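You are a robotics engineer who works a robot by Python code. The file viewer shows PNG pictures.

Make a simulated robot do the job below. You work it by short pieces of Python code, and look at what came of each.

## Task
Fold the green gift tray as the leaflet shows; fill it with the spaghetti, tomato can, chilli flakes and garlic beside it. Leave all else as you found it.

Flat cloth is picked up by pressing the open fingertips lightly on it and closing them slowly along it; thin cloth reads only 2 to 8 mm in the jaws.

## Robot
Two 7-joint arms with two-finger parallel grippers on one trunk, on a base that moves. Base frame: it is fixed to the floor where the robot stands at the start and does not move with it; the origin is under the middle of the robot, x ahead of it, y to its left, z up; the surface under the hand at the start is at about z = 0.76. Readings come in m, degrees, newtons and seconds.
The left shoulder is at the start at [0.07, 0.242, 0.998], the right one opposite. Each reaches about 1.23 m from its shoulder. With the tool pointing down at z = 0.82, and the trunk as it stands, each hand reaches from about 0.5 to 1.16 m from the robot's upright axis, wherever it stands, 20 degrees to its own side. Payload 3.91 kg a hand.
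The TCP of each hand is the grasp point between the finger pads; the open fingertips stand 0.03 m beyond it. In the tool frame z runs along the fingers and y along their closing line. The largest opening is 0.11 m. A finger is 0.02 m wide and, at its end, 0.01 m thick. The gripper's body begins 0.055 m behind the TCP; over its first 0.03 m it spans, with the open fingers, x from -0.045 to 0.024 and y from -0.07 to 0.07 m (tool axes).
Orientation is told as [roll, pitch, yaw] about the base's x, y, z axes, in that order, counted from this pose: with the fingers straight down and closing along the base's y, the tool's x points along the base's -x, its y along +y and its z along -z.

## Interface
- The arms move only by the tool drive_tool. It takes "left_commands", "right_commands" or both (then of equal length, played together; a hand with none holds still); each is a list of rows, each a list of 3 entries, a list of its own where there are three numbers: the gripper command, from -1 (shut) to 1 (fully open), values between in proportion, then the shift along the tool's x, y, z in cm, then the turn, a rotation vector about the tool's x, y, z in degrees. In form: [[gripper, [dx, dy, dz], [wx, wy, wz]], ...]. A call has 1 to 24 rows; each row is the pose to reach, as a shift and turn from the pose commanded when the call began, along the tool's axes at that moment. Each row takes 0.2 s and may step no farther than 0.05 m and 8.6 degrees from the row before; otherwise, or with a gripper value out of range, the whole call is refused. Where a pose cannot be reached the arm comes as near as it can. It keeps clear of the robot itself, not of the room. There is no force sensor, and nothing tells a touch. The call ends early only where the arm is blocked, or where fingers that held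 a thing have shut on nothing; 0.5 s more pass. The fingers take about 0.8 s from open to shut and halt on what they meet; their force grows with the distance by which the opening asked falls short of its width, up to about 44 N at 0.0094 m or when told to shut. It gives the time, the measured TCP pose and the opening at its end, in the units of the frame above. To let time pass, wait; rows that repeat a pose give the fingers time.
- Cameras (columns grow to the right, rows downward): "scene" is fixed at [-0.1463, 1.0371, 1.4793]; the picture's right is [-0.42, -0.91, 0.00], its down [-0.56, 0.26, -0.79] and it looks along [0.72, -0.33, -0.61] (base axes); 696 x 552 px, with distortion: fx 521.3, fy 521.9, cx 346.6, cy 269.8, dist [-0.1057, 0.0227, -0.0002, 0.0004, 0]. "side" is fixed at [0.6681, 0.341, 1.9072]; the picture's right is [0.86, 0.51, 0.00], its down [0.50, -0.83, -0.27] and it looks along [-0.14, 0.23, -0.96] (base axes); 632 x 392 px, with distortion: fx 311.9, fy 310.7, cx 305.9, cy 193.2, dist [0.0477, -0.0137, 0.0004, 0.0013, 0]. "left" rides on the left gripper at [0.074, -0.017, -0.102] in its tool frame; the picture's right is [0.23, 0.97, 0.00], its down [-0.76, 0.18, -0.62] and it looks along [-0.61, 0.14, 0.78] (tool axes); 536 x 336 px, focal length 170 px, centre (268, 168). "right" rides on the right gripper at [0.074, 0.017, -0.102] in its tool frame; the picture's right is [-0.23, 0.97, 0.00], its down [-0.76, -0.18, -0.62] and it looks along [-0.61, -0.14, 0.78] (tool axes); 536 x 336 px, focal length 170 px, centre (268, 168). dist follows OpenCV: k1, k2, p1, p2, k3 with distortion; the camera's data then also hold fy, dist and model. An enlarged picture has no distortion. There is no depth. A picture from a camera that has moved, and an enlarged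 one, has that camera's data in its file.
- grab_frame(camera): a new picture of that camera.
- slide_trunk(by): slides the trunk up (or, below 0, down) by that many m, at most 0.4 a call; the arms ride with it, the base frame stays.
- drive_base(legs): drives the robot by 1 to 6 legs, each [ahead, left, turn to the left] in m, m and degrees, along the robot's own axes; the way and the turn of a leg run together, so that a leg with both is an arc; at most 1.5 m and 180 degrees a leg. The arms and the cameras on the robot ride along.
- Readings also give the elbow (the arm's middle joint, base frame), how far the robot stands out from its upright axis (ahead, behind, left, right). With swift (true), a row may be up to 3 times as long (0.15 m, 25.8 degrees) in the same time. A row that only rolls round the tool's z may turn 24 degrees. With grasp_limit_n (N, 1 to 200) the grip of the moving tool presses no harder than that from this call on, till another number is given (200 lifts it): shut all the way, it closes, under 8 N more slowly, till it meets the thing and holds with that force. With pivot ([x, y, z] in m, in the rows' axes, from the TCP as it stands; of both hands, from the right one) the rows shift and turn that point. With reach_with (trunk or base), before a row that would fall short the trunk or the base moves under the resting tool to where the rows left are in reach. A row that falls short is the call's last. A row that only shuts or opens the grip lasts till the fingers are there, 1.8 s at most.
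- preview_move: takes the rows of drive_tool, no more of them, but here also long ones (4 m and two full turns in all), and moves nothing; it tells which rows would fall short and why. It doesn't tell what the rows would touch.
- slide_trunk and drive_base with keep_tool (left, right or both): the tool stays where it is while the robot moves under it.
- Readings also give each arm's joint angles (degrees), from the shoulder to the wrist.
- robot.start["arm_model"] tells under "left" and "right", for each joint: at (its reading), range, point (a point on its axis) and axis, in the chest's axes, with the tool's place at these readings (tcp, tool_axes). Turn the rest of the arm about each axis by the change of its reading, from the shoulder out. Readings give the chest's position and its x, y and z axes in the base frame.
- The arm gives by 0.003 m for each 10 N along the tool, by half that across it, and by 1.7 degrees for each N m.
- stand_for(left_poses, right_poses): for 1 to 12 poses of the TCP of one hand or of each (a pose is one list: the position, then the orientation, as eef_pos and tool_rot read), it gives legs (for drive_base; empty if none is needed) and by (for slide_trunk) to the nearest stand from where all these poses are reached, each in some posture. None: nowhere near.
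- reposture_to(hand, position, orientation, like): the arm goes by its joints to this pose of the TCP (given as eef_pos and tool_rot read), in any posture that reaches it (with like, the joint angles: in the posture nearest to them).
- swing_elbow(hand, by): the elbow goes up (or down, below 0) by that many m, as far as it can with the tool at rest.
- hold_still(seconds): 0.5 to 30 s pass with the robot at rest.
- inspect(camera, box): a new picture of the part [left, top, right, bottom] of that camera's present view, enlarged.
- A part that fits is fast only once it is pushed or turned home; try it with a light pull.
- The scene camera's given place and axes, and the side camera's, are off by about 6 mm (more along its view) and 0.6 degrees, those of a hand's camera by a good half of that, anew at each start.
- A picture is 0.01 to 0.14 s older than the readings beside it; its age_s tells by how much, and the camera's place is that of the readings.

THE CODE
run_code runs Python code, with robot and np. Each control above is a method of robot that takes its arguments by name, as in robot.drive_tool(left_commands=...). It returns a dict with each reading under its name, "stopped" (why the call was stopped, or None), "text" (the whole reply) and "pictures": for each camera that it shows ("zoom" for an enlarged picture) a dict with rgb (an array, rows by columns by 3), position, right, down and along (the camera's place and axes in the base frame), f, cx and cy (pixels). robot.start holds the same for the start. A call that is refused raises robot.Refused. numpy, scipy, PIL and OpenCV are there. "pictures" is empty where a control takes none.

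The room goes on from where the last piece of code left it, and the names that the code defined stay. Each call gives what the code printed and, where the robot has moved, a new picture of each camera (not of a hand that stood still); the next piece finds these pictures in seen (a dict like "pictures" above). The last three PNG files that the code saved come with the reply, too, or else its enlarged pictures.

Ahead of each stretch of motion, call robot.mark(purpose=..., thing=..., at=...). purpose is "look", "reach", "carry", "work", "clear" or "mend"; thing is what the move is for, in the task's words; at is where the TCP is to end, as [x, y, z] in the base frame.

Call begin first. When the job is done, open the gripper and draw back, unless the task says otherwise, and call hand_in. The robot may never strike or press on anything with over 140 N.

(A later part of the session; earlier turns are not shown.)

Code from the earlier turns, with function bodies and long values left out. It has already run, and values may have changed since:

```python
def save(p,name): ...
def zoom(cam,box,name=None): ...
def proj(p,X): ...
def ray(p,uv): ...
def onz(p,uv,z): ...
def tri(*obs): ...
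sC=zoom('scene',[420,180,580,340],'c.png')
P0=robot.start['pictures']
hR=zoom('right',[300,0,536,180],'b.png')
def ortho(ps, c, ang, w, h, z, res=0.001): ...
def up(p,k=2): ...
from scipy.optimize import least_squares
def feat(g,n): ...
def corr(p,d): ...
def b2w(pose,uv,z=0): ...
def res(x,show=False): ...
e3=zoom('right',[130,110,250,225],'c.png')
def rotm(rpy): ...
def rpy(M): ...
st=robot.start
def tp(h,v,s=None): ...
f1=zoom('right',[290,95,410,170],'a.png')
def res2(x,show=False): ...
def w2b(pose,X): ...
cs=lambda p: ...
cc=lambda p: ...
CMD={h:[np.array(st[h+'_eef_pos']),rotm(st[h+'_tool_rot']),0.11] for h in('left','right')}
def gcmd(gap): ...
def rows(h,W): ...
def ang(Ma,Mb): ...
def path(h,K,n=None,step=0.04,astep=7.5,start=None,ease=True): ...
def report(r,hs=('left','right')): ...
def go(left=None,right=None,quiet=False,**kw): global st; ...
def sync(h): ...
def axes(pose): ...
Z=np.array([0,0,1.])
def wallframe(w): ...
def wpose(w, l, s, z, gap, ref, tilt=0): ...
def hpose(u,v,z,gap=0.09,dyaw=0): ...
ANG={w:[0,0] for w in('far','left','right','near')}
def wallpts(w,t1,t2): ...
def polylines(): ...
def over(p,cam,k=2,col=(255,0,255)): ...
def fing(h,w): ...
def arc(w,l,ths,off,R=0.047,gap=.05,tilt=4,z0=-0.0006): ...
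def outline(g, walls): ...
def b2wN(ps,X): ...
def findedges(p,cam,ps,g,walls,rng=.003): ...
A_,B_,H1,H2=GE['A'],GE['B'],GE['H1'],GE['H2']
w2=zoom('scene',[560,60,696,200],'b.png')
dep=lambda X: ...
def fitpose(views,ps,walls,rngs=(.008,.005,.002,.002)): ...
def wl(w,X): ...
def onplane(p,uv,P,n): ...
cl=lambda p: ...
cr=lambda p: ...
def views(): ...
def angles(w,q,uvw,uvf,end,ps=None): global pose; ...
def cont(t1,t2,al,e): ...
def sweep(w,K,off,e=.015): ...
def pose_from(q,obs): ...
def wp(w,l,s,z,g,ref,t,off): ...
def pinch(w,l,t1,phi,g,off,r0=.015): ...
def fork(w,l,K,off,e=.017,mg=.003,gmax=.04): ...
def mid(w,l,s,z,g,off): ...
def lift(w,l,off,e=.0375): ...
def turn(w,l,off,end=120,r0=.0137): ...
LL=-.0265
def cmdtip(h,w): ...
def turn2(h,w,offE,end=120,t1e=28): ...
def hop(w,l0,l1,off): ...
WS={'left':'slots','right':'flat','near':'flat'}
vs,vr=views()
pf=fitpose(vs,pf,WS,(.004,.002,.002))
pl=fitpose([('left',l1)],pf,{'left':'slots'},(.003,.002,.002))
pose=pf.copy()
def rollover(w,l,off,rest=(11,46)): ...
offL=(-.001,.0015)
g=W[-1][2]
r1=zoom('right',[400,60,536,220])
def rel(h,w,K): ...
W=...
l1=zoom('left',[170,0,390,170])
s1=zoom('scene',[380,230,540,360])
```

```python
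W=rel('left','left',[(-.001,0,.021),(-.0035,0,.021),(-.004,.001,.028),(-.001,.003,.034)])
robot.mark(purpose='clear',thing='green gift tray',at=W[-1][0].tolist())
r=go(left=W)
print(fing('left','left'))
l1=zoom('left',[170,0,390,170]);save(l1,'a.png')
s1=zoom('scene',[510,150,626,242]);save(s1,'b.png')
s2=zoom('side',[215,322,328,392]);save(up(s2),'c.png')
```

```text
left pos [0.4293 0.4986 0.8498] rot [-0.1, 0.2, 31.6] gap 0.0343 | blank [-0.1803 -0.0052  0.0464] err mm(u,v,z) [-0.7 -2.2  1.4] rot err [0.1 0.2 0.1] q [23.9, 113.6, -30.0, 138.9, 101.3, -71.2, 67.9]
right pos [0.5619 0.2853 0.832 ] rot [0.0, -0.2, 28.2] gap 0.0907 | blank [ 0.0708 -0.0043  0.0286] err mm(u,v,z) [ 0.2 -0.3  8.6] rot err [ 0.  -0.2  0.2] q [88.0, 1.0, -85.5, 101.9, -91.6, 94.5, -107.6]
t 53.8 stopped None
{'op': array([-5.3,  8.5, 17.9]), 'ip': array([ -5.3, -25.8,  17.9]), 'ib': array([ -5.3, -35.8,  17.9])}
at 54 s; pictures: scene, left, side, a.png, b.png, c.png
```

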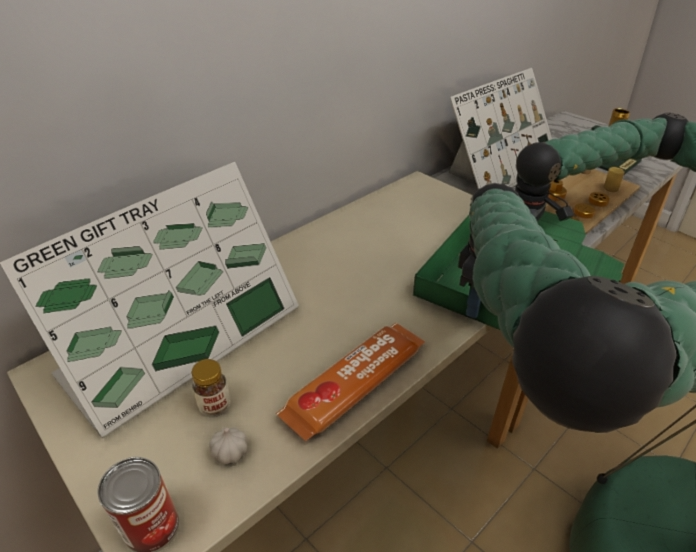

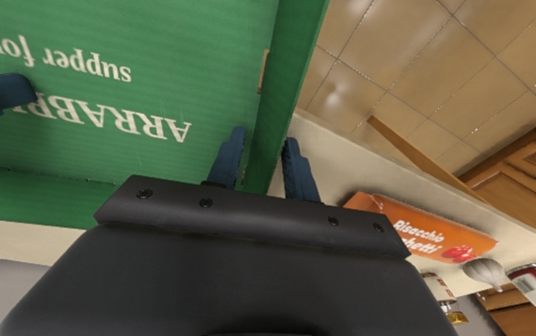

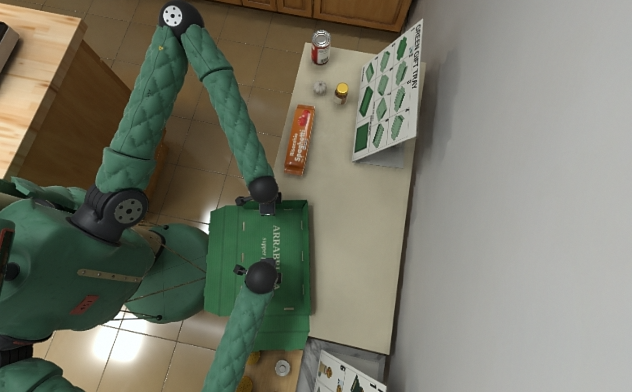

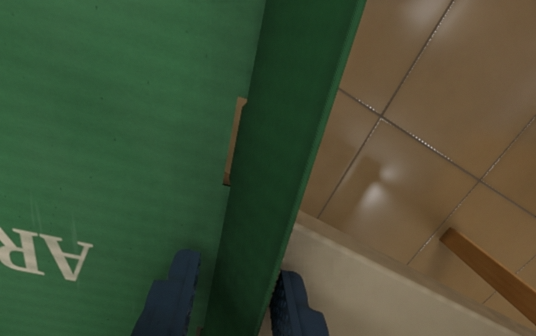

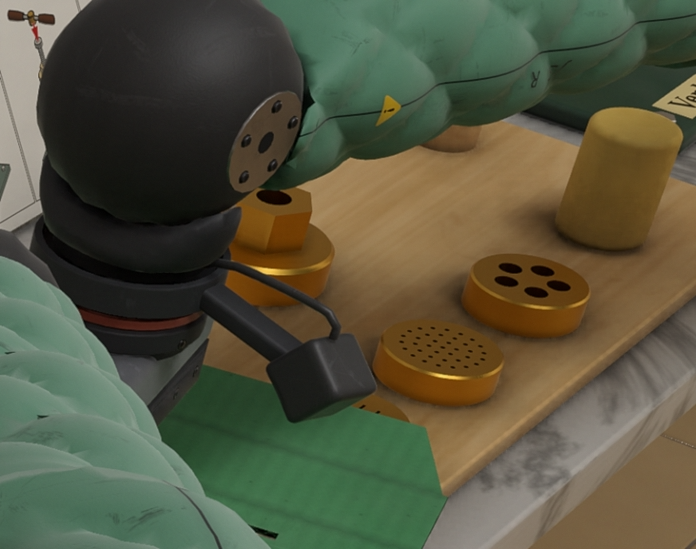

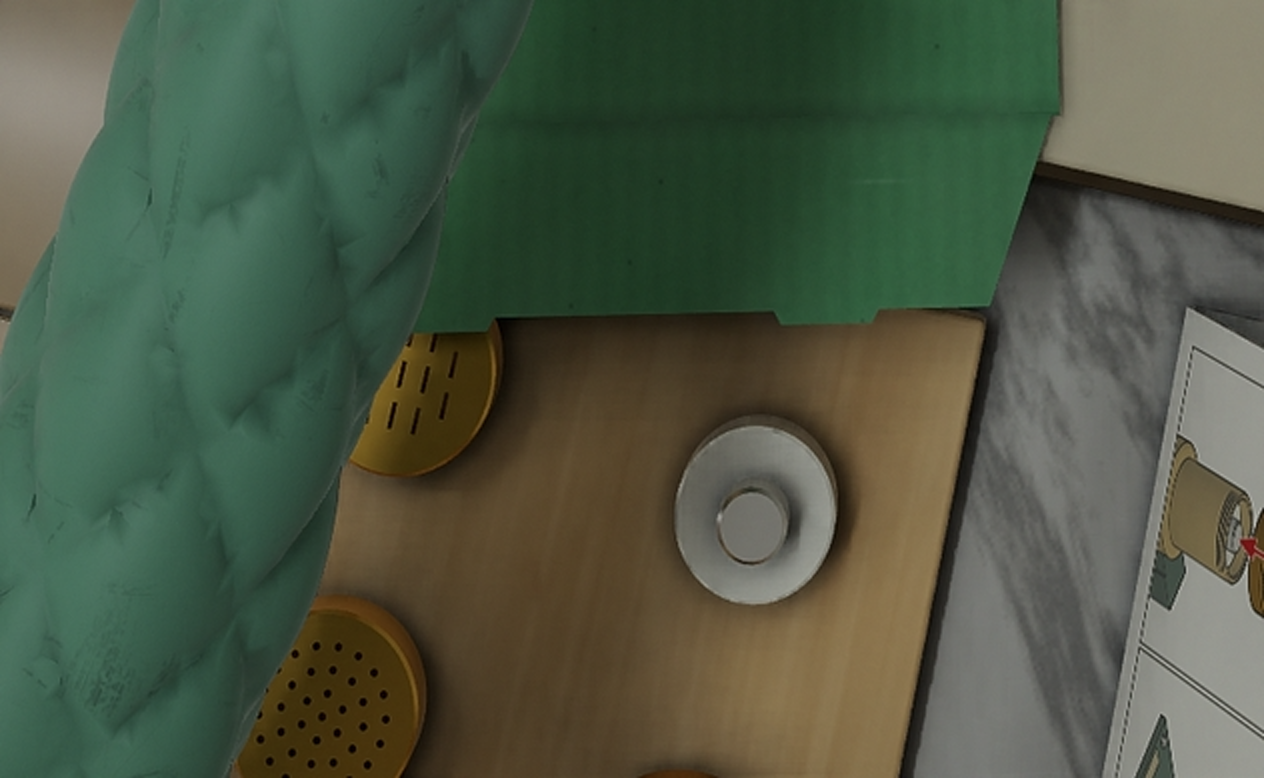

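```python
WS={'right':'flat','near':'flat'}
vs,vr=views(); pf=fitpose(vs,pf,WS,(.004,.002,.002)); ph=fitpose(vr,pf,WS,(.004,.002,.002)); pose=pf.copy(); print(w2b(pf,b2w(ph,(.189,0)))*1000)
for n,o in dict(pin=[(cc(sC),(468,67)),(cs(s2),(376,264)),(cr(hR),(84,228))],hexa=[(cc(s1),(273,196)),(cr(e3),(404,142))],board=[(cc(s1),(500,120)),(cr(P0['right']),(166,209))],board2=[(cc(w2),(391,491)),(cr(P0['right']),(78,146))],board3=[(cs(s2),(492,160)),(cr(f1),(213,119))],die=[(cc(sC),(585,141)),(cr(P0['right']),(263,35))]).items():
    X,e=tri(*o); print(n,wl('right',X),np.round(e,4))
```

```text
fit [ 0.5284  0.3478 31.6264  0.8034] 114 0.09434412104556636
fit [ 0.5289  0.347  31.5165  0.8034] 32 0.0745756804299
[189.9604  -0.4696   0.    ]
pin [ 34.  158.   -2.9] [0.0006 0.0008 0.0007]
hexa [  9.9 258.2  13.6] [0.0001 0.0001]
board [-29.7 506.3 -23.6] [0.0253 0.0253]
board2 [-196.5  471.8  -30.3] [0.0016 0.0016]
board3 [ 99.2 111.9 -37. ] [0.0014 0.0014]
die [-68.8 117.2 -14.3] [0.0006 0.0006]
at 54 s; pictures: 206_zoom.png, 207_zoom.png, 208_zoom.png
```

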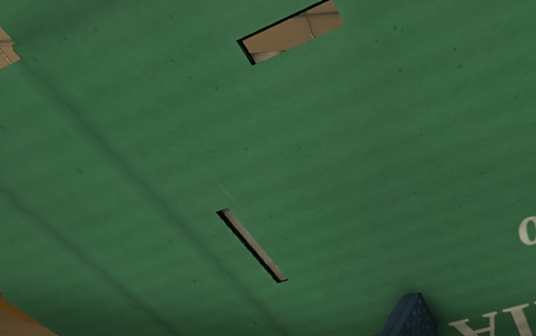

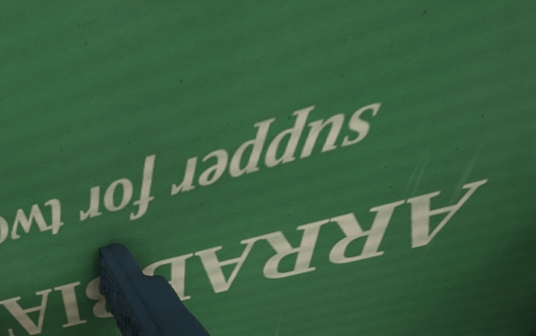

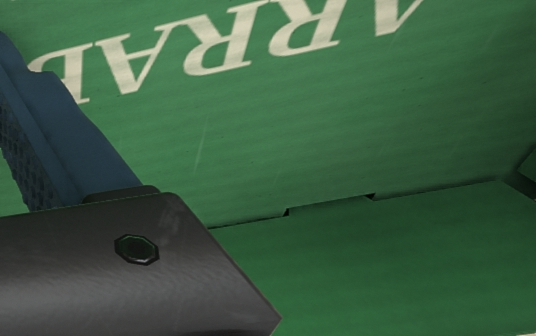

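```python
offR=(0,.001); LR=-.014
KL=[mid('left',-.003,-.009,.052,.04,(0,0)),hpose(-.16,.003,.075,.05),hpose(-.10,.025,.068,.075),hpose(-.048,.044,.02,.09)]
KR=[hpose(.073,-.004,.008,.09,-3.3),wp('right',LR,-.06,.035,.07,'mid',8,offR),wp('right',LR,.112,.018,.045,'op',42,offR),wp('right',LR,.113,0,.045,'op',45,offR)]
WL=path('left',KL,8)+[hpose(-.045,.045,z) for z in(.005,-.004,-.009)]
WR=path('right',KR,11)
print(robot.preview_move(left_commands=rows('left',WL+[WL[-1]]*12),right_commands=rows('right',WR+lift('right',LR,offR)[-1:]+turn('right',LR,offR)))['text'])
for a,b in zip(WL,WR): print(w2b(pose,a[0]+a[1][:,2]*.03),round(a[2],3),w2b(pose,b[0]+b[1][:,2]*.03),round(b[2],3))
```

```text
every row is in reach
[-0.1799 -0.003   0.0317] 0.037 [ 0.0726 -0.004   0.0065] 0.09
[-0.1764 -0.002   0.0612] 0.043 [ 0.0934 -0.0079  0.0243] 0.081
[-0.1528  0.0054  0.0748] 0.054 [ 0.1207 -0.0129  0.0318] 0.073
[-0.1245  0.0158  0.0722] 0.065 [ 0.148  -0.0156  0.0328] 0.067
[-0.0966  0.0263  0.0671] 0.076 [ 0.1757 -0.0165  0.0331] 0.063
[-0.0725  0.0351  0.0514] 0.082 [ 0.2037 -0.0165  0.0333] 0.06
[-0.0537  0.0419  0.0287] 0.088 [ 0.2317 -0.016   0.0332] 0.056
[-0.048  0.044  0.02 ] 0.09 [ 0.2585 -0.015   0.0328] 0.052
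[-0.045  0.045  0.005] 0.09 [ 0.2777 -0.0142  0.0317] 0.048
[-0.045  0.045 -0.004] 0.09 [ 0.2855 -0.014   0.0235] 0.045
[-0.045  0.045 -0.009] 0.09 [ 0.286  -0.014   0.0134] 0.045
at 54 s; pictures: scene, side
```

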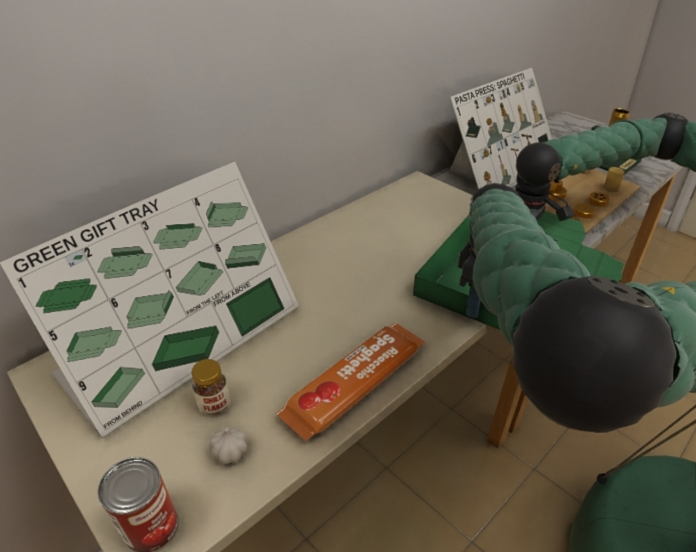

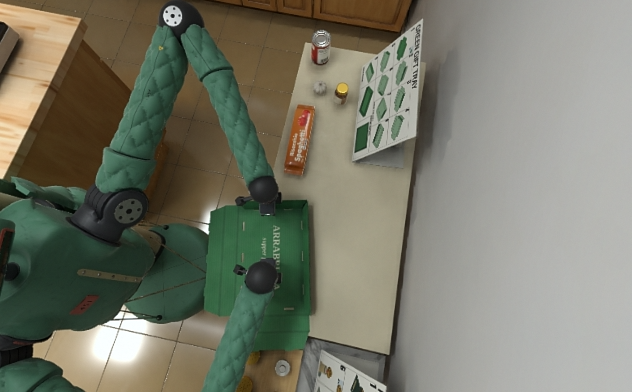

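```python
robot.mark(purpose='reach',thing='green gift tray',at=WR[-1][0].tolist())
r=go(left=WL,right=WR)
vs=[('side',zoom('side',b)) for b in([195,170,353,268],[195,255,353,353])]
pf=fitpose(vs,pf,WS,(.004,.002,.002)); r1=zoom('right',[170,0,430,180]); ph=fitpose([('right',r1)],pf,WS,(.003,.002,.002)); print(w2b(pf,b2w(ph,(.189,0)))*1000)
pose=pf.copy(); print(fing('right','right'),st['right_elbow'])
save(over(r1,'right'),'a.png')
s1=zoom('scene',[490,130,630,242]);save(s1,'b.png')
```

```text
left pos [0.5411 0.409  0.8339] rot [0.1, -0.1, 31.7] gap 0.0909 | blank [-0.0454  0.0428  0.0305] err mm(u,v,z) [-0.4 -2.2  9.5] rot err [-0.1 -0.1 -0.1] q [-21.7, 117.2, 13.0, 131.9, 102.1, -65.3, 79.5]
right pos [0.6768 0.0781 0.8403] rot [44.9, -0.4, 31.6] gap 0.0449 | blank [ 0.3075 -0.0151  0.0369] err mm(u,v,z) [ 0.2 -1.1  2.3] rot err [ 0.1 -0.3 -0.3] q [68.3, 28.4, -64.8, 103.7, -71.2, 78.9, -141.3]
t 56.7 stopped None
fit [ 0.5285  0.3478 31.6218  0.8034] 158 0.11498326660243188
fit [ 0.5315  0.3476 31.2629  0.8034] 40 0.14455025881095512
[190.7934   1.265    0.    ]
{'op': array([-14.8, 113.2,   1.3]), 'ip': array([-15. ,  81.4,  33. ]), 'ib': array([-15.1,  74.3,  40.1])} [0.5334, -0.47, 0.8358]
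at 57 s; pictures: scene, right, left, side, a.png, b.png
```

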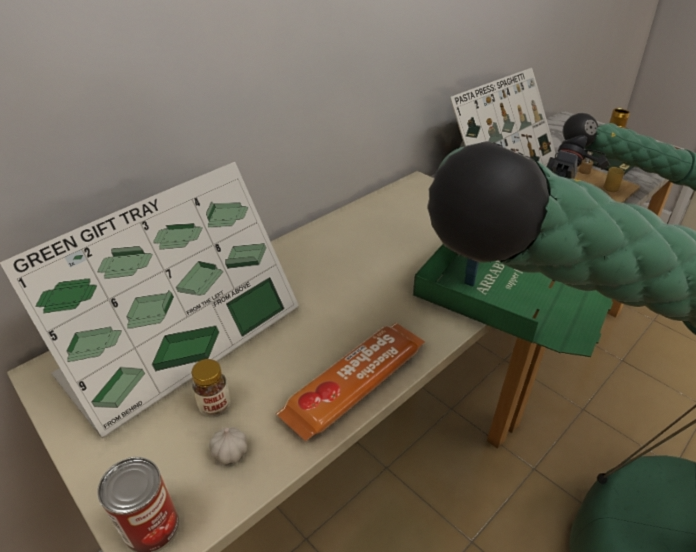

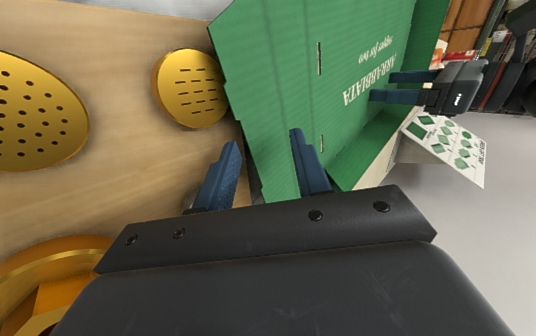

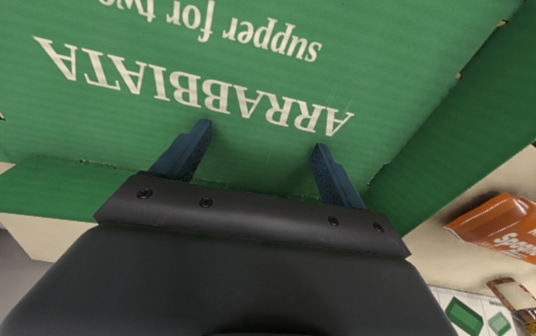

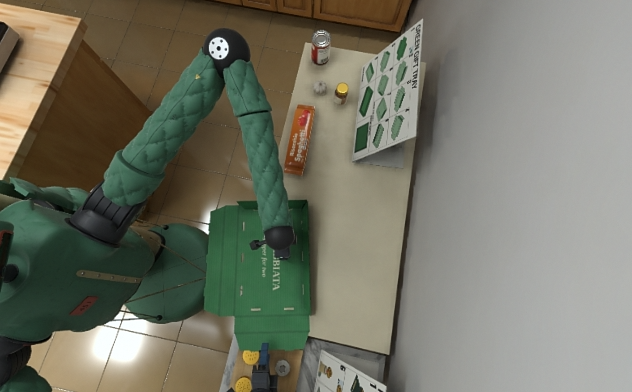

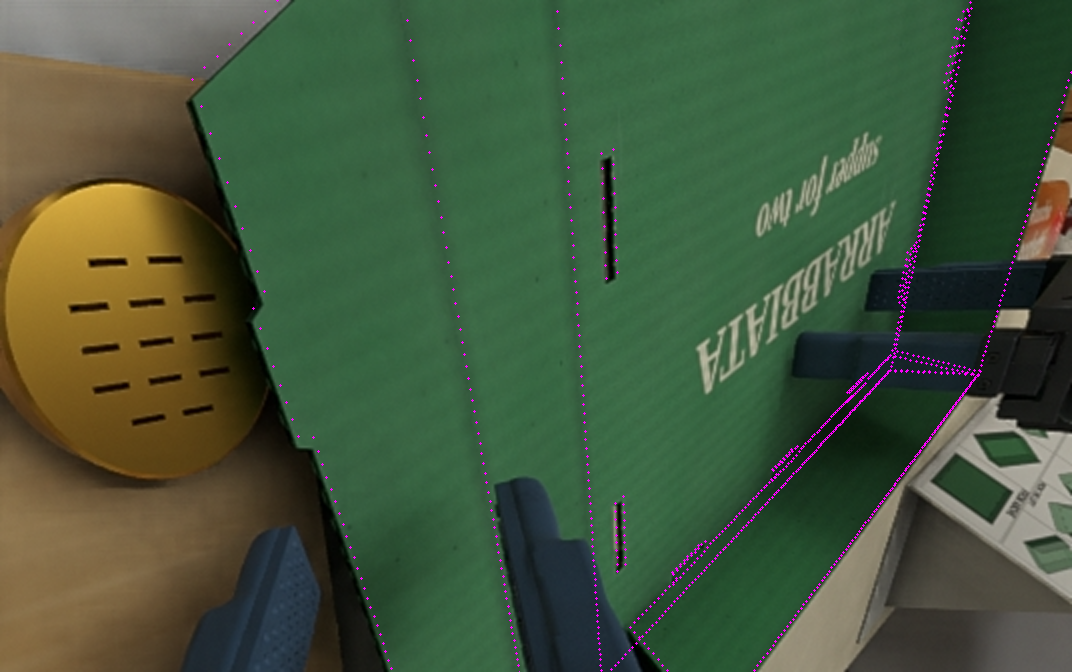

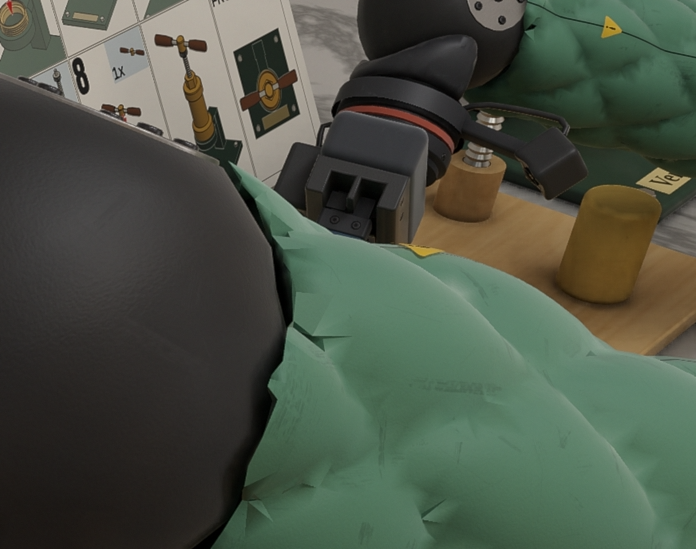

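```python
offR=(-.0008,.0018)
W=[wp('right',LR,.104,-.010,.045,'op',45,offR),wp('right',LR,.090,-.017,.045,'op',45,offR)]
for t1,t2,g,e in[(2,1,.042,.020),(9,4,.036,.021),(17,7,.028,.024),(25,9,.02,.029),(31,11,.012,.035),(33,12,0,.0375)]:
    s,z=cont(t1,t2,44.99,e); P=wp('right',LR,s,z,max(g,.003),'op',45,(offR[0],np.interp(t1,[0,33],[.0018,.0005]))); P[2]=g; W.append(P)
W.append(W[-1])
robot.mark(purpose='work',thing='green gift tray',at=W[-1][0].tolist())
r=go(right=W)
WS={'right':'slots','near':'flat'}
def sideviews(): return [('side',zoom('side',b)) for b in([195,170,353,268],[195,255,353,353])]
pf=fitpose(sideviews(),pf,WS,(.004,.002,.002)); pose=pf.copy()
print(fing('right','right'),st['right_elbow'])
ANG['right']=[33,12]
r1=zoom('right',[170,0,430,180]);save(over(r1,'right'),'a.png')
```

```text
left pos [0.5412 0.4092 0.8339] rot [0.1, -0.1, 31.7] gap 0.0909 | blank [-0.0456  0.043   0.0305] err mm(u,v,z) [-0.6 -2.   9.5] rot err [-0.1 -0.1 -0.1] q [-21.7, 117.1, 12.9, 131.9, 102.1, -65.4, 79.4]
right pos [0.6556 0.1114 0.8653] rot [44.7, -0.2, 31.5] gap 0.002 | blank [ 0.268  -0.0157  0.0619] err mm(u,v,z) [ 5.1 -1.7  5.6] rot err [ 0.3 -0.2 -0.1] q [69.9, 25.6, -64.8, 105.2, -72.0, 78.3, -136.2]
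t 58.5 stopped None
fit [ 0.5283  0.3483 31.5642  0.8034] 125 0.12990294418834683
{'op': array([-15.5,  59.2,  41.4]), 'ip': array([-15.5,  57.8,  42.8]), 'ib': array([-15.5,  50.7,  49.8])} [0.5485, -0.4459, 0.8458]
at 59 s; pictures: scene, right, side, a.png
```

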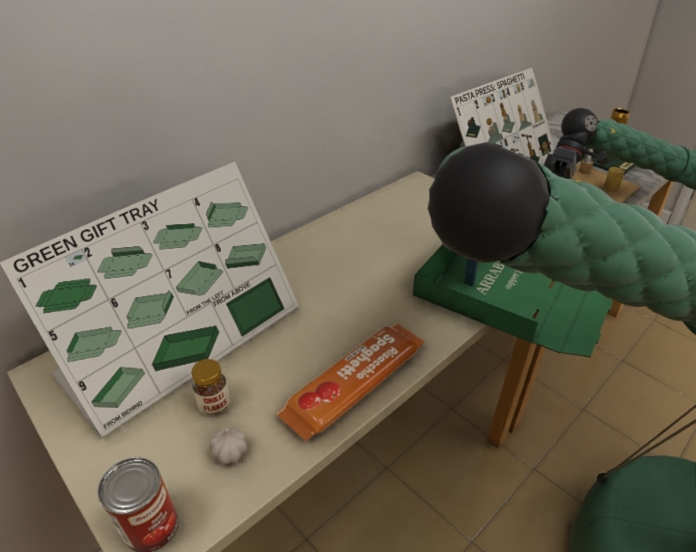

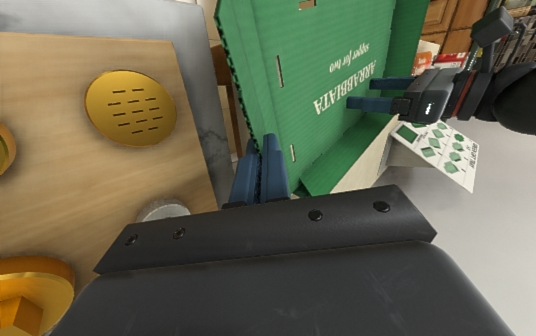

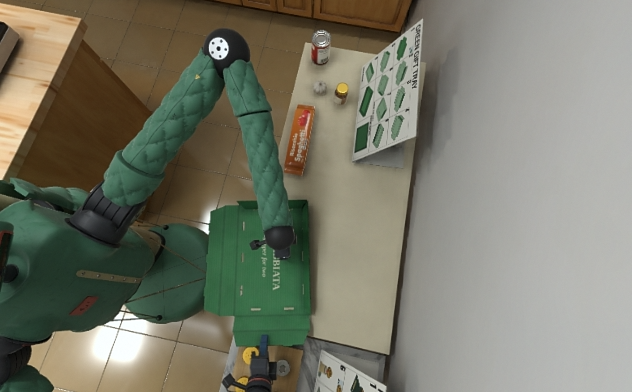

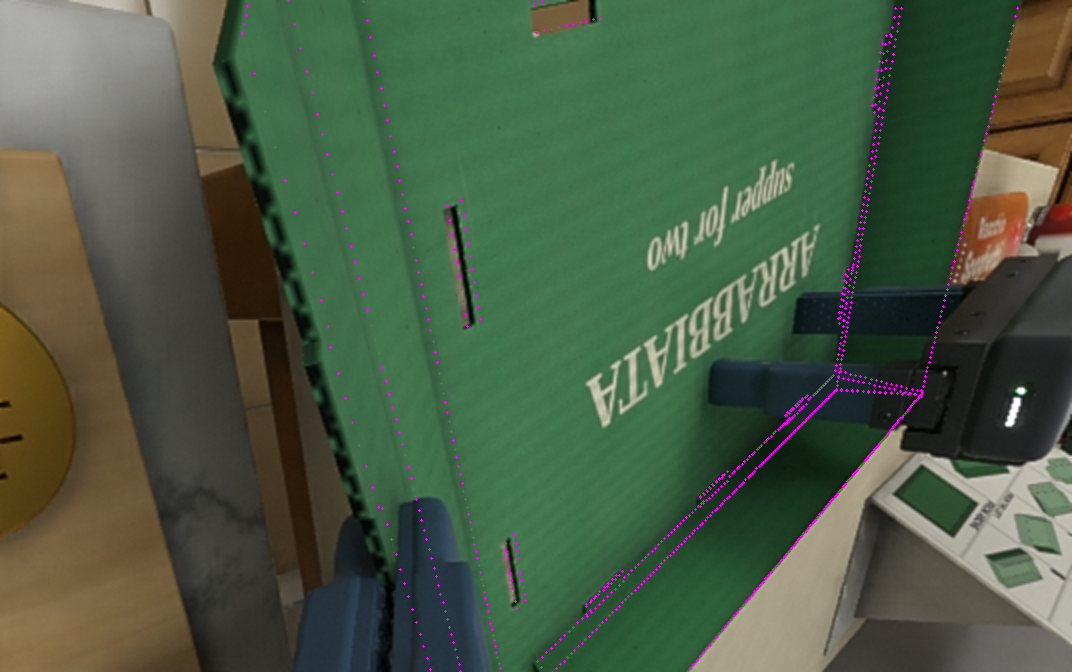

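```python
def turn2(h,w,offE,end=120,t1e=28):
    f=fing(h,w); m=(f['op']+f['ip'])[1:]/2000; ct=cmdtip(h,w); o0=m-ct[1:]
    t1,r0=least_squares(lambda x:H1*np.array([np.cos(np.radians(x[0])),np.sin(np.radians(x[0]))])+x[1]*.7071-m,[33,.013],x_scale=[1,.001],gtol=1e-14).x
    print('t1,r0',t1,r0,'off',o0)
    n=int(np.ceil((end-45-8)/8.3)); ps_=np.r_[np.linspace(49,end-4,n+1),end]
    return [pinch(w,ct[0],np.interp(p,[45,end],[t1,t1e]),p,0,o0+(np.array(offE)-o0)*min(1,(p-45)/8),r0) for p in ps_],r0
def hop(w,l0,l1,off,r0):
    return [pinch(w,l0,28,116,.014,off,r0),pinch(w,l0,27,109,.026,off,r0),pinch(w,l0,26,101,.036,off,max(r0+.002,.02)),pinch(w,l0,24,93,.04,off,.036),
            wp(w,.7*l0+.3*l1,.06,.068,.04,'mid',4,off),wp(w,.3*l0+.7*l1,.062,.068,.04,'ib',10,off),wp(w,l1,.082,.06,.04,'ib',14,off)]
ph=fitpose([('right',r1)],pf,{'right':'slots'},(.003,.002,.002)); print(w2b(pf,b2w(ph,(.189,0)))*1000)
pose[:2]+=axes(pose)[0][:2]*.0012
W,r0=turn2('right','right',(0,.0018)); W+=hop('right',LR,-.002,(0,.001),r0)
print(len(W),robot.preview_move(right_commands=rows('right',W))['text'])
robot.mark(purpose='work',thing='green gift tray',at=W[-1][0].tolist())
r=go(right=W)
print(fing('right','right'),st['right_elbow'])
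ANG['right']=[13,43]
r1=zoom('right',[170,0,430,180]);save(over(r1,'right'),'a.png')
```

```text
fit [ 0.5307  0.3462 31.2692  0.8034] 30 0.13420642502851116
[192.0339  -0.0271   0.    ]
t1,r0 32.66262158780654 0.02114577642936844 off [0.0053 0.0055]
18 every row is in reach
left pos [0.5414 0.409  0.8339] rot [0.1, -0.1, 31.7] gap 0.0909 | blank [-0.046   0.0429  0.0305] err mm(u,v,z) [-0.3 -1.9  9.5] rot err [-0.1 -0.1 -0.1] q [-21.7, 117.3, 13.0, 132.0, 102.2, -65.3, 79.5]
right pos [0.6879 0.0844 0.8853] rot [14.2, -0.1, 31.5] gap 0.0397 | blank [ 0.3072 -0.0022  0.0819] err mm(u,v,z) [-0.1 -0.2  2.5] rot err [-0.2 -0.1  0. ] q [94.8, 25.3, -88.1, 104.1, -75.7, 82.2, -133.0]
t 62.6 stopped None
{'op': array([ -2.1, 130.2,  49.4]), 'ip': array([-2.1, 91.7, 59.2]), 'ib': array([-2.1, 82. , 61.6])} [0.5753, -0.4426, 1.048]
at 63 s; pictures: scene, right, side, a.png
```

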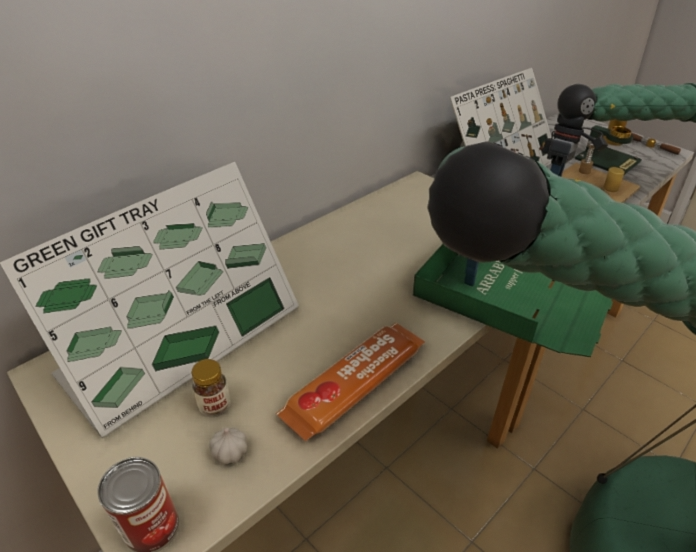

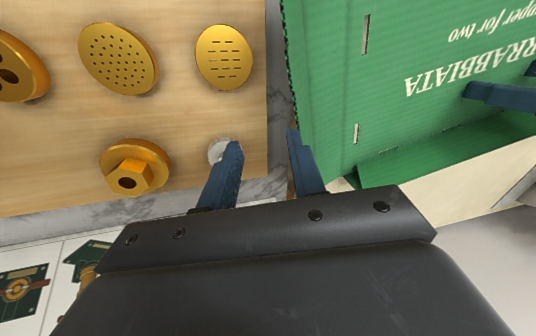

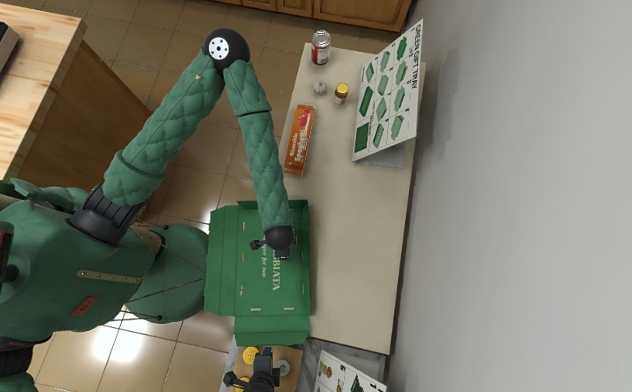

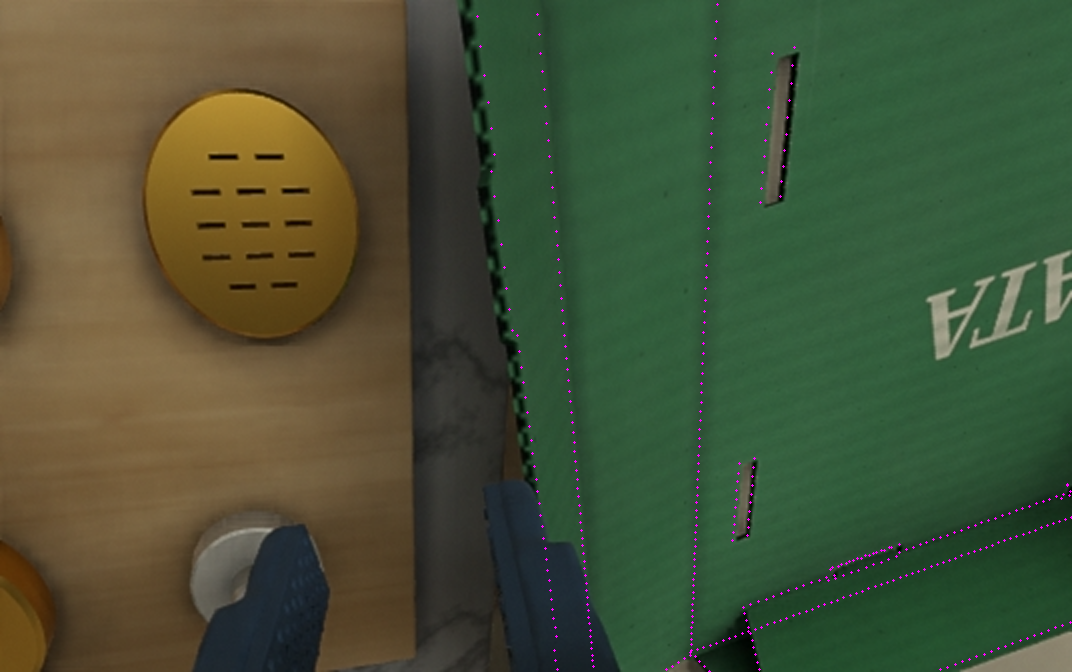

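```python
pf=fitpose(sideviews(),pf,WS,(.004,.002,.002)); ph=fitpose([('right',r1)],pf,{'right':'slots'},(.003,.002,.002)); print(w2b(pf,b2w(ph,(.189,0)))*1000)
pose=pf.copy(); pose[:2]+=.5*(b2w(ph,(.189,0))-b2w(pf,(.189,0)))[:2]
offR=(-.0002,.002)
W=rollover('right',0,offR,(13,43)); g=W[-1][2]
W+=[mid('right',0,s,z,g,(0,.0045)) for s,z in[(.0008,.027),(.0005,.021),(.0004,.018)]]
print(len(W),robot.preview_move(right_commands=rows('right',W))['text'])
robot.mark(purpose='work',thing='green gift tray',at=W[-1][0].tolist())
r=go(right=W)
print(fing('right','right'),st['right_elbow'])
ANG['right']=[78,160]
r1=zoom('right',[150,0,370,170]);save(over(r1,'right'),'a.png')
```

```text
fit [ 0.5285  0.3481 31.5849  0.8034] 124 0.1241295641220184
fit [ 0.5298  0.3488 31.4383  0.8034] 32 0.07902579434333651
[189.0677   0.9249   0.    ]
17 every row is in reach
time_s: 66.5
left_eef_pos: [0.5433, 0.4119, 0.8327]
left_tool_rot: [0.1, 0.0, 31.8]
left_finger_gap: 0.0908
left_joint angles: [-21.6, 117.4, 13.2, 131.7, 102.6, -65.6, 79.3]
left_elbow: [0.1981, 0.7183, 1.228]
right_eef_pos: [0.6334, 0.1821, 0.8773]
right_tool_rot: [-3.0, 0.0, 31.4]
right_finger_gap: 0.022
right_joint angles: [101.0, 11.4, -93.8, 103.7, -81.8, 88.3, -119.7]
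right_elbow: [0.5997, -0.3137, 1.1032]
right joints allow a turn about the tool's z of: [320.0, -50.0]
trunk travel left (down, up): [-0.449, 0.491]
robot x, y, heading: [-0.0001, 0.002, 0.3]
stands out: [0.705, 0.27, 0.824, 0.374]
chest position: [0.0085, 0.0053, 1.0012]
chest axes: [[1.0, 0.001, -0.0078], [-0.0011, 1.0, -0.0043], [0.0078, 0.0043, 1.0]]
stopped in row 17 (right hand): the arm was blocked; the commanded pose is now the measured one
left pos [0.5433 0.4119 0.8327] rot [0.1, 0.0, 31.8] gap 0.0908 | blank [-0.0466  0.0455  0.0293] err mm(u,v,z) [-1.8  1.2  8.3] rot err [-0.1  0.  -0.2] q [-21.6, 117.4, 13.2, 131.7, 102.6, -65.6, 79.3]
right pos [0.6334 0.1821 0.8773] rot [-3.0, 0.0, 31.4] gap 0.022 | blank [0.1963 0.0019 0.0739] err mm(u,v,z) [ 7.   1.9 31.9] rot err [3.  0.  0.2] q [101.0, 11.4, -93.8, 103.7, -81.8, 88.3, -119.7]
t 66.5 stopped stopped in row 17 (right hand): the arm was blocked; the commanded pose is now the measured one
{'op': array([ 1.9, 19.9, 46. ]), 'ip': array([ 2. , -2. , 44.9]), 'ib': array([  2. , -12. ,  44.3])} [0.5997, -0.3137, 1.1032]
at 67 s; pictures: scene, right, left, side, a.png
```

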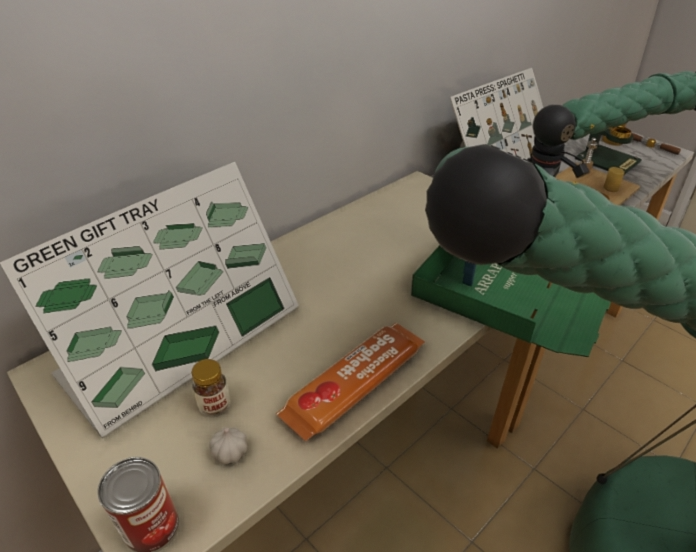

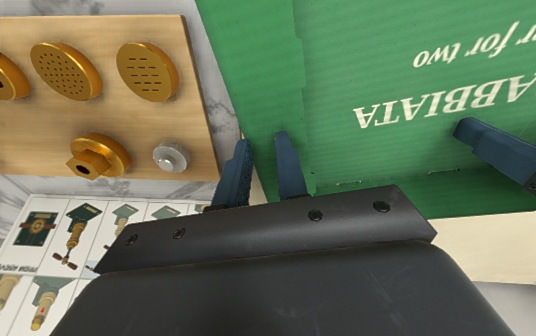

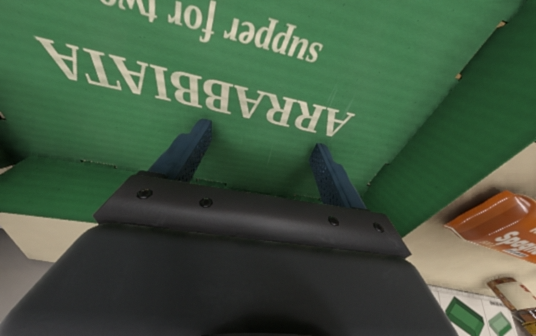

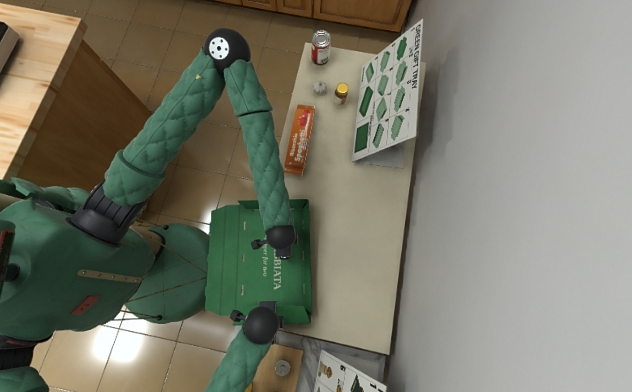

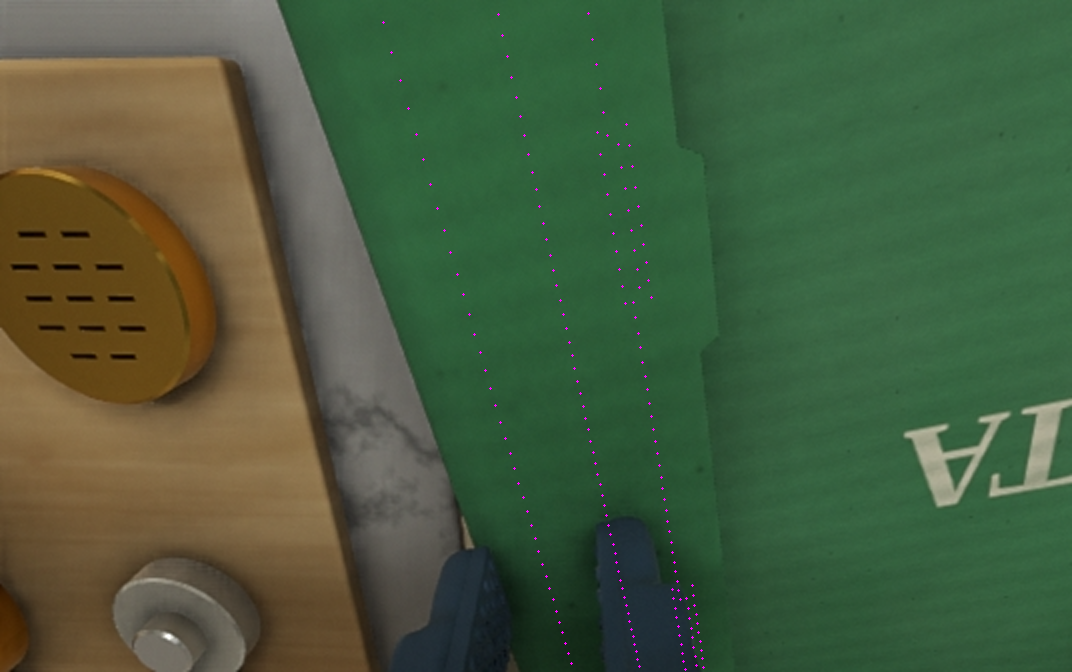

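```python
sync('right')
s2=zoom('side',[255,285,360,350]);save(up(s2),'a.png')
r2=zoom('right',[200,110,360,210]);save(up(r2),'b.png')
l2=zoom('left',[0,110,110,220]);save(up(l2),'c.png')
```

```text
at 67 s; pictures: a.png, b.png, c.png
```

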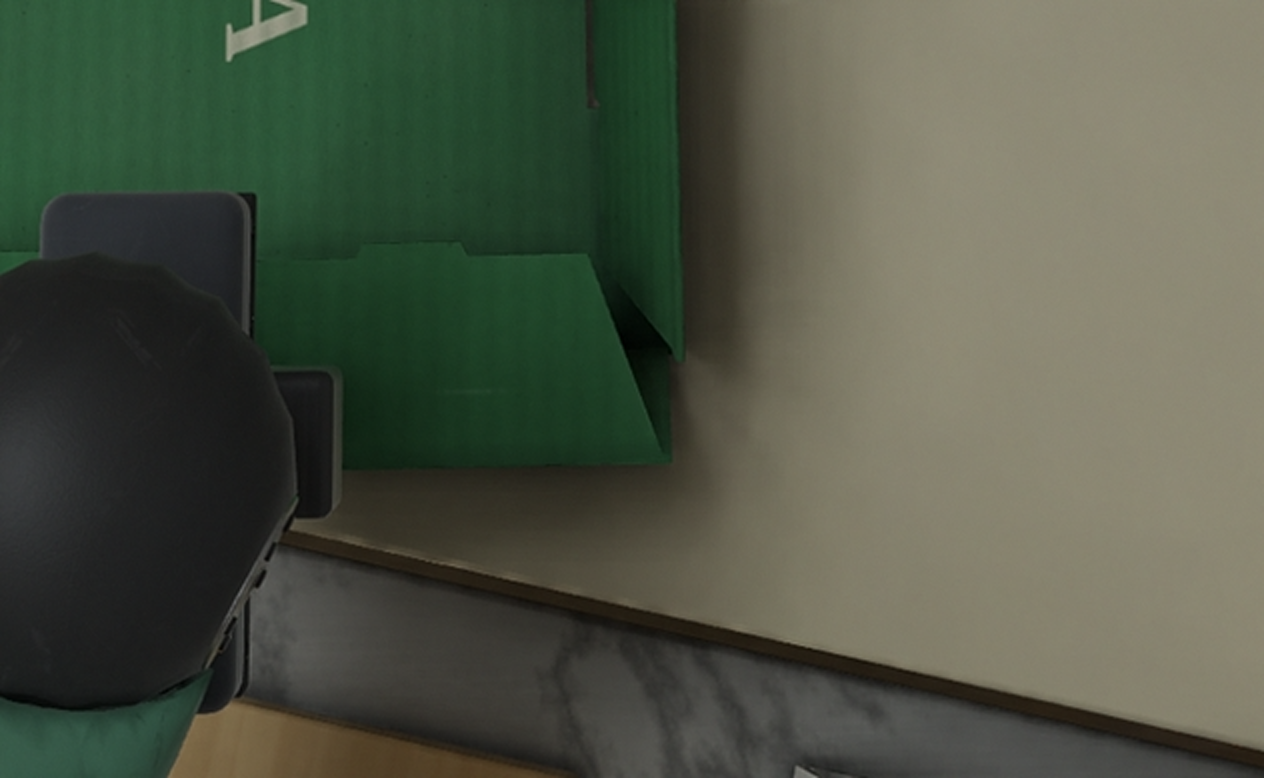

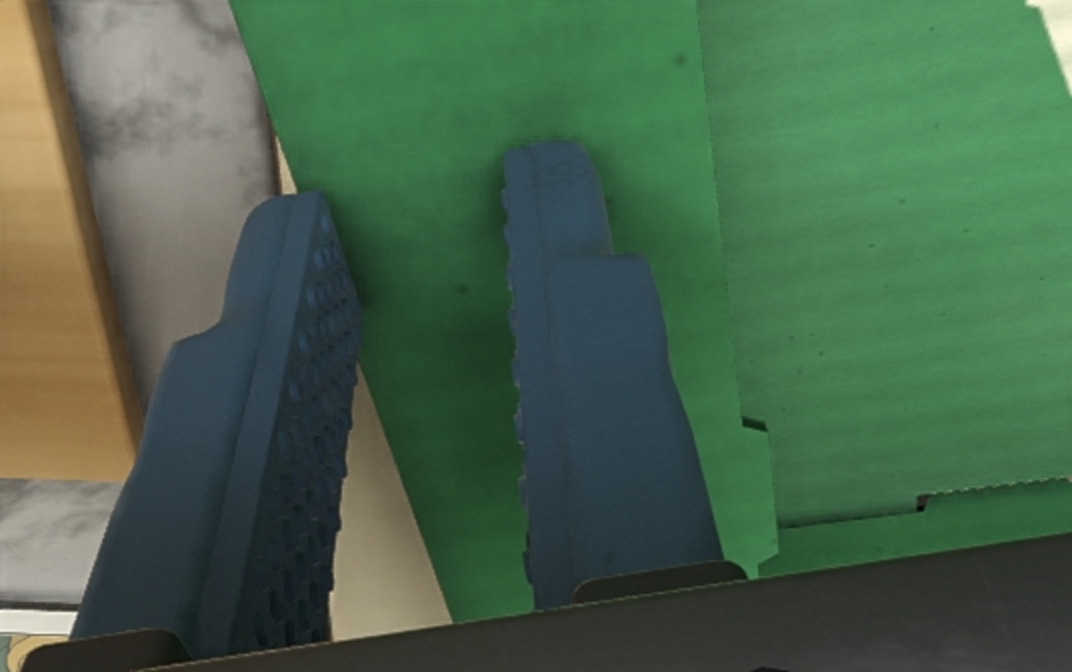

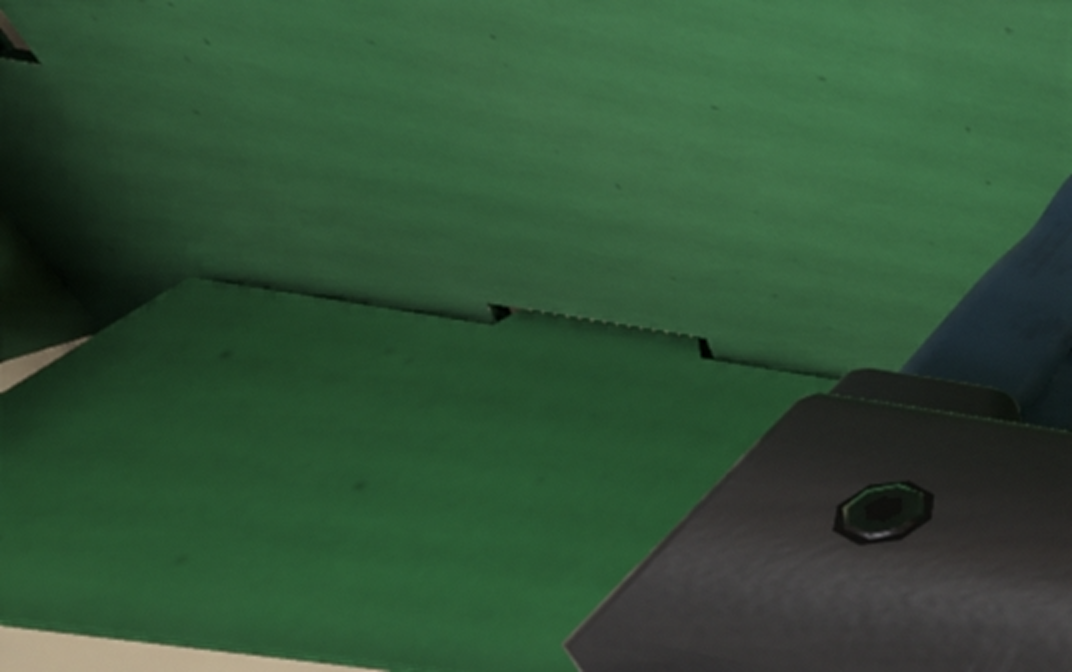

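```python
sync('left')
WS={'near':'flat'}
pf=fitpose(sideviews()+[('scene',zoom('scene',[480,260,630,380]))],pf,WS,(.005,.003,.002,.002)); print(w2b(pose,b2w(pf,(.189,0)))*1000)
pose=pf.copy(); print(fing('right','right'))
c,O,L,_=wallframe('right')
# ridge and tab edge as seen by the right camera
def f(x):
    W_,F_=wallpts('right',*x); q=cr(r1); out=list(proj(q,F_(-.0548-.015,H2,-1))-(338.5,72.5))+list(proj(q,F_(-.0548+.015,H2,-1))-(351,176))
    a,b=proj(q,W_(-.07,H1,-1)),proj(q,W_(0,H1,-1)); n=np.array([(b-a)[1],-(b-a)[0]]);n/=np.linalg.norm(n)
    return out+[(np.array(p)-a)@n for p in[(139,0),(228,247)]]
S=least_squares(f,[62,120]);print(S.x,S.fun)
ANG['right']=list(S.x); save(over(s2,'side'),'a.png')
```

```text
fit [ 0.5304  0.3514 31.5837  0.8034] 142 0.16091324816580121
[187.1583   2.8138   0.    ]
{'op': array([-0.9, 21.8, 46. ]), 'ip': array([-0.8, -0.2, 44.9]), 'ib': array([ -0.8, -10.2,  44.3])}
[ 60.8203 117.4356] [ 0.3303 -1.4486 -0.9569  0.3521 -0.3444  0.2415]
at 67 s; pictures: a.png
```

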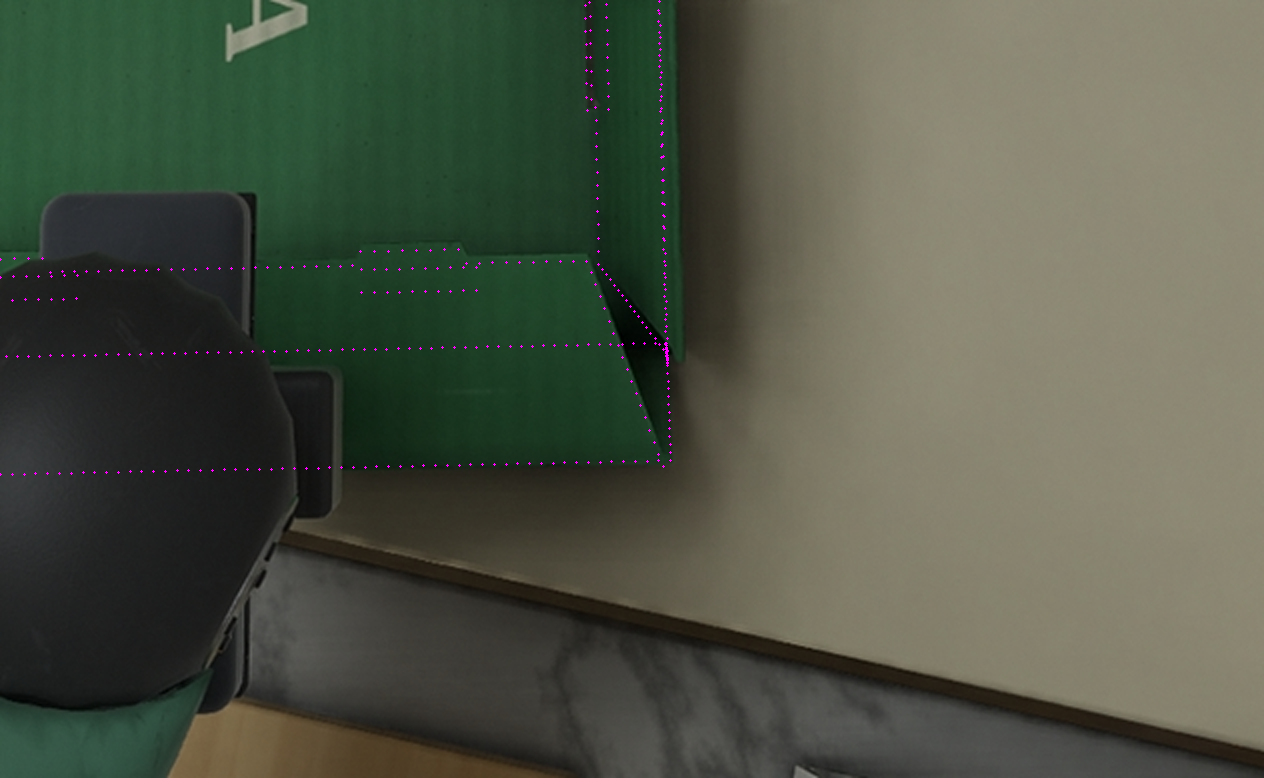

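```python
of=(0,.0015)
W=[wp('right',-.001,s,z,g,'ib',t,of) for s,z,g,t in[(-.0125,.047,.032,-2),(-.012,.047,.04,0),(-.0105,.0465,.04,4),(-.0105,.0455,.04,10),(-.0115,.045,.04,15)]]
p0,M0,g0=CMD['left']; WL=[[p0-Z*d,M0,g0] for d in(.004,.008)]
robot.mark(purpose='mend',thing='green gift tray',at=W[-1][0].tolist())
r=go(right=W,left=WL)
print(fing('right','right'),st['chest axes'])
r1=zoom('right',[150,20,390,190]);save(over(r1,'right'),'a.png')
```

```text
left pos [0.5431 0.4097 0.8327] rot [0.0, -0.5, 31.9] gap 0.091 | blank [-0.043   0.0414  0.0293] err mm(u,v,z) [ 1.8 -1.3  8. ] rot err [ 0.1 -0.5 -0.1] q [-21.8, 117.4, 13.0, 131.9, 101.9, -65.2, 79.6]
right pos [0.642  0.1649 0.8671] rot [16.5, -0.2, 31.4] gap 0.0399 | blank [ 0.2173 -0.0026  0.0637] err mm(u,v,z) [ 3.1 -1.6  0.5] rot err [-1.5 -0.2  0.1] q [92.8, 18.4, -87.8, 104.8, -77.7, 78.6, -125.7]
t 68.0 stopped None
{'op': array([-2.5, 39. , 30.8]), 'ip': array([-2.4,  0.7, 42.1]), 'ib': array([-2.4, -8.9, 44.9])} [[1.0, 0.0001, -0.0065], [-0.0001, 1.0, -0.0023], [0.0065, 0.0023, 1.0]]
at 68 s; pictures: scene, right, side, a.png
```

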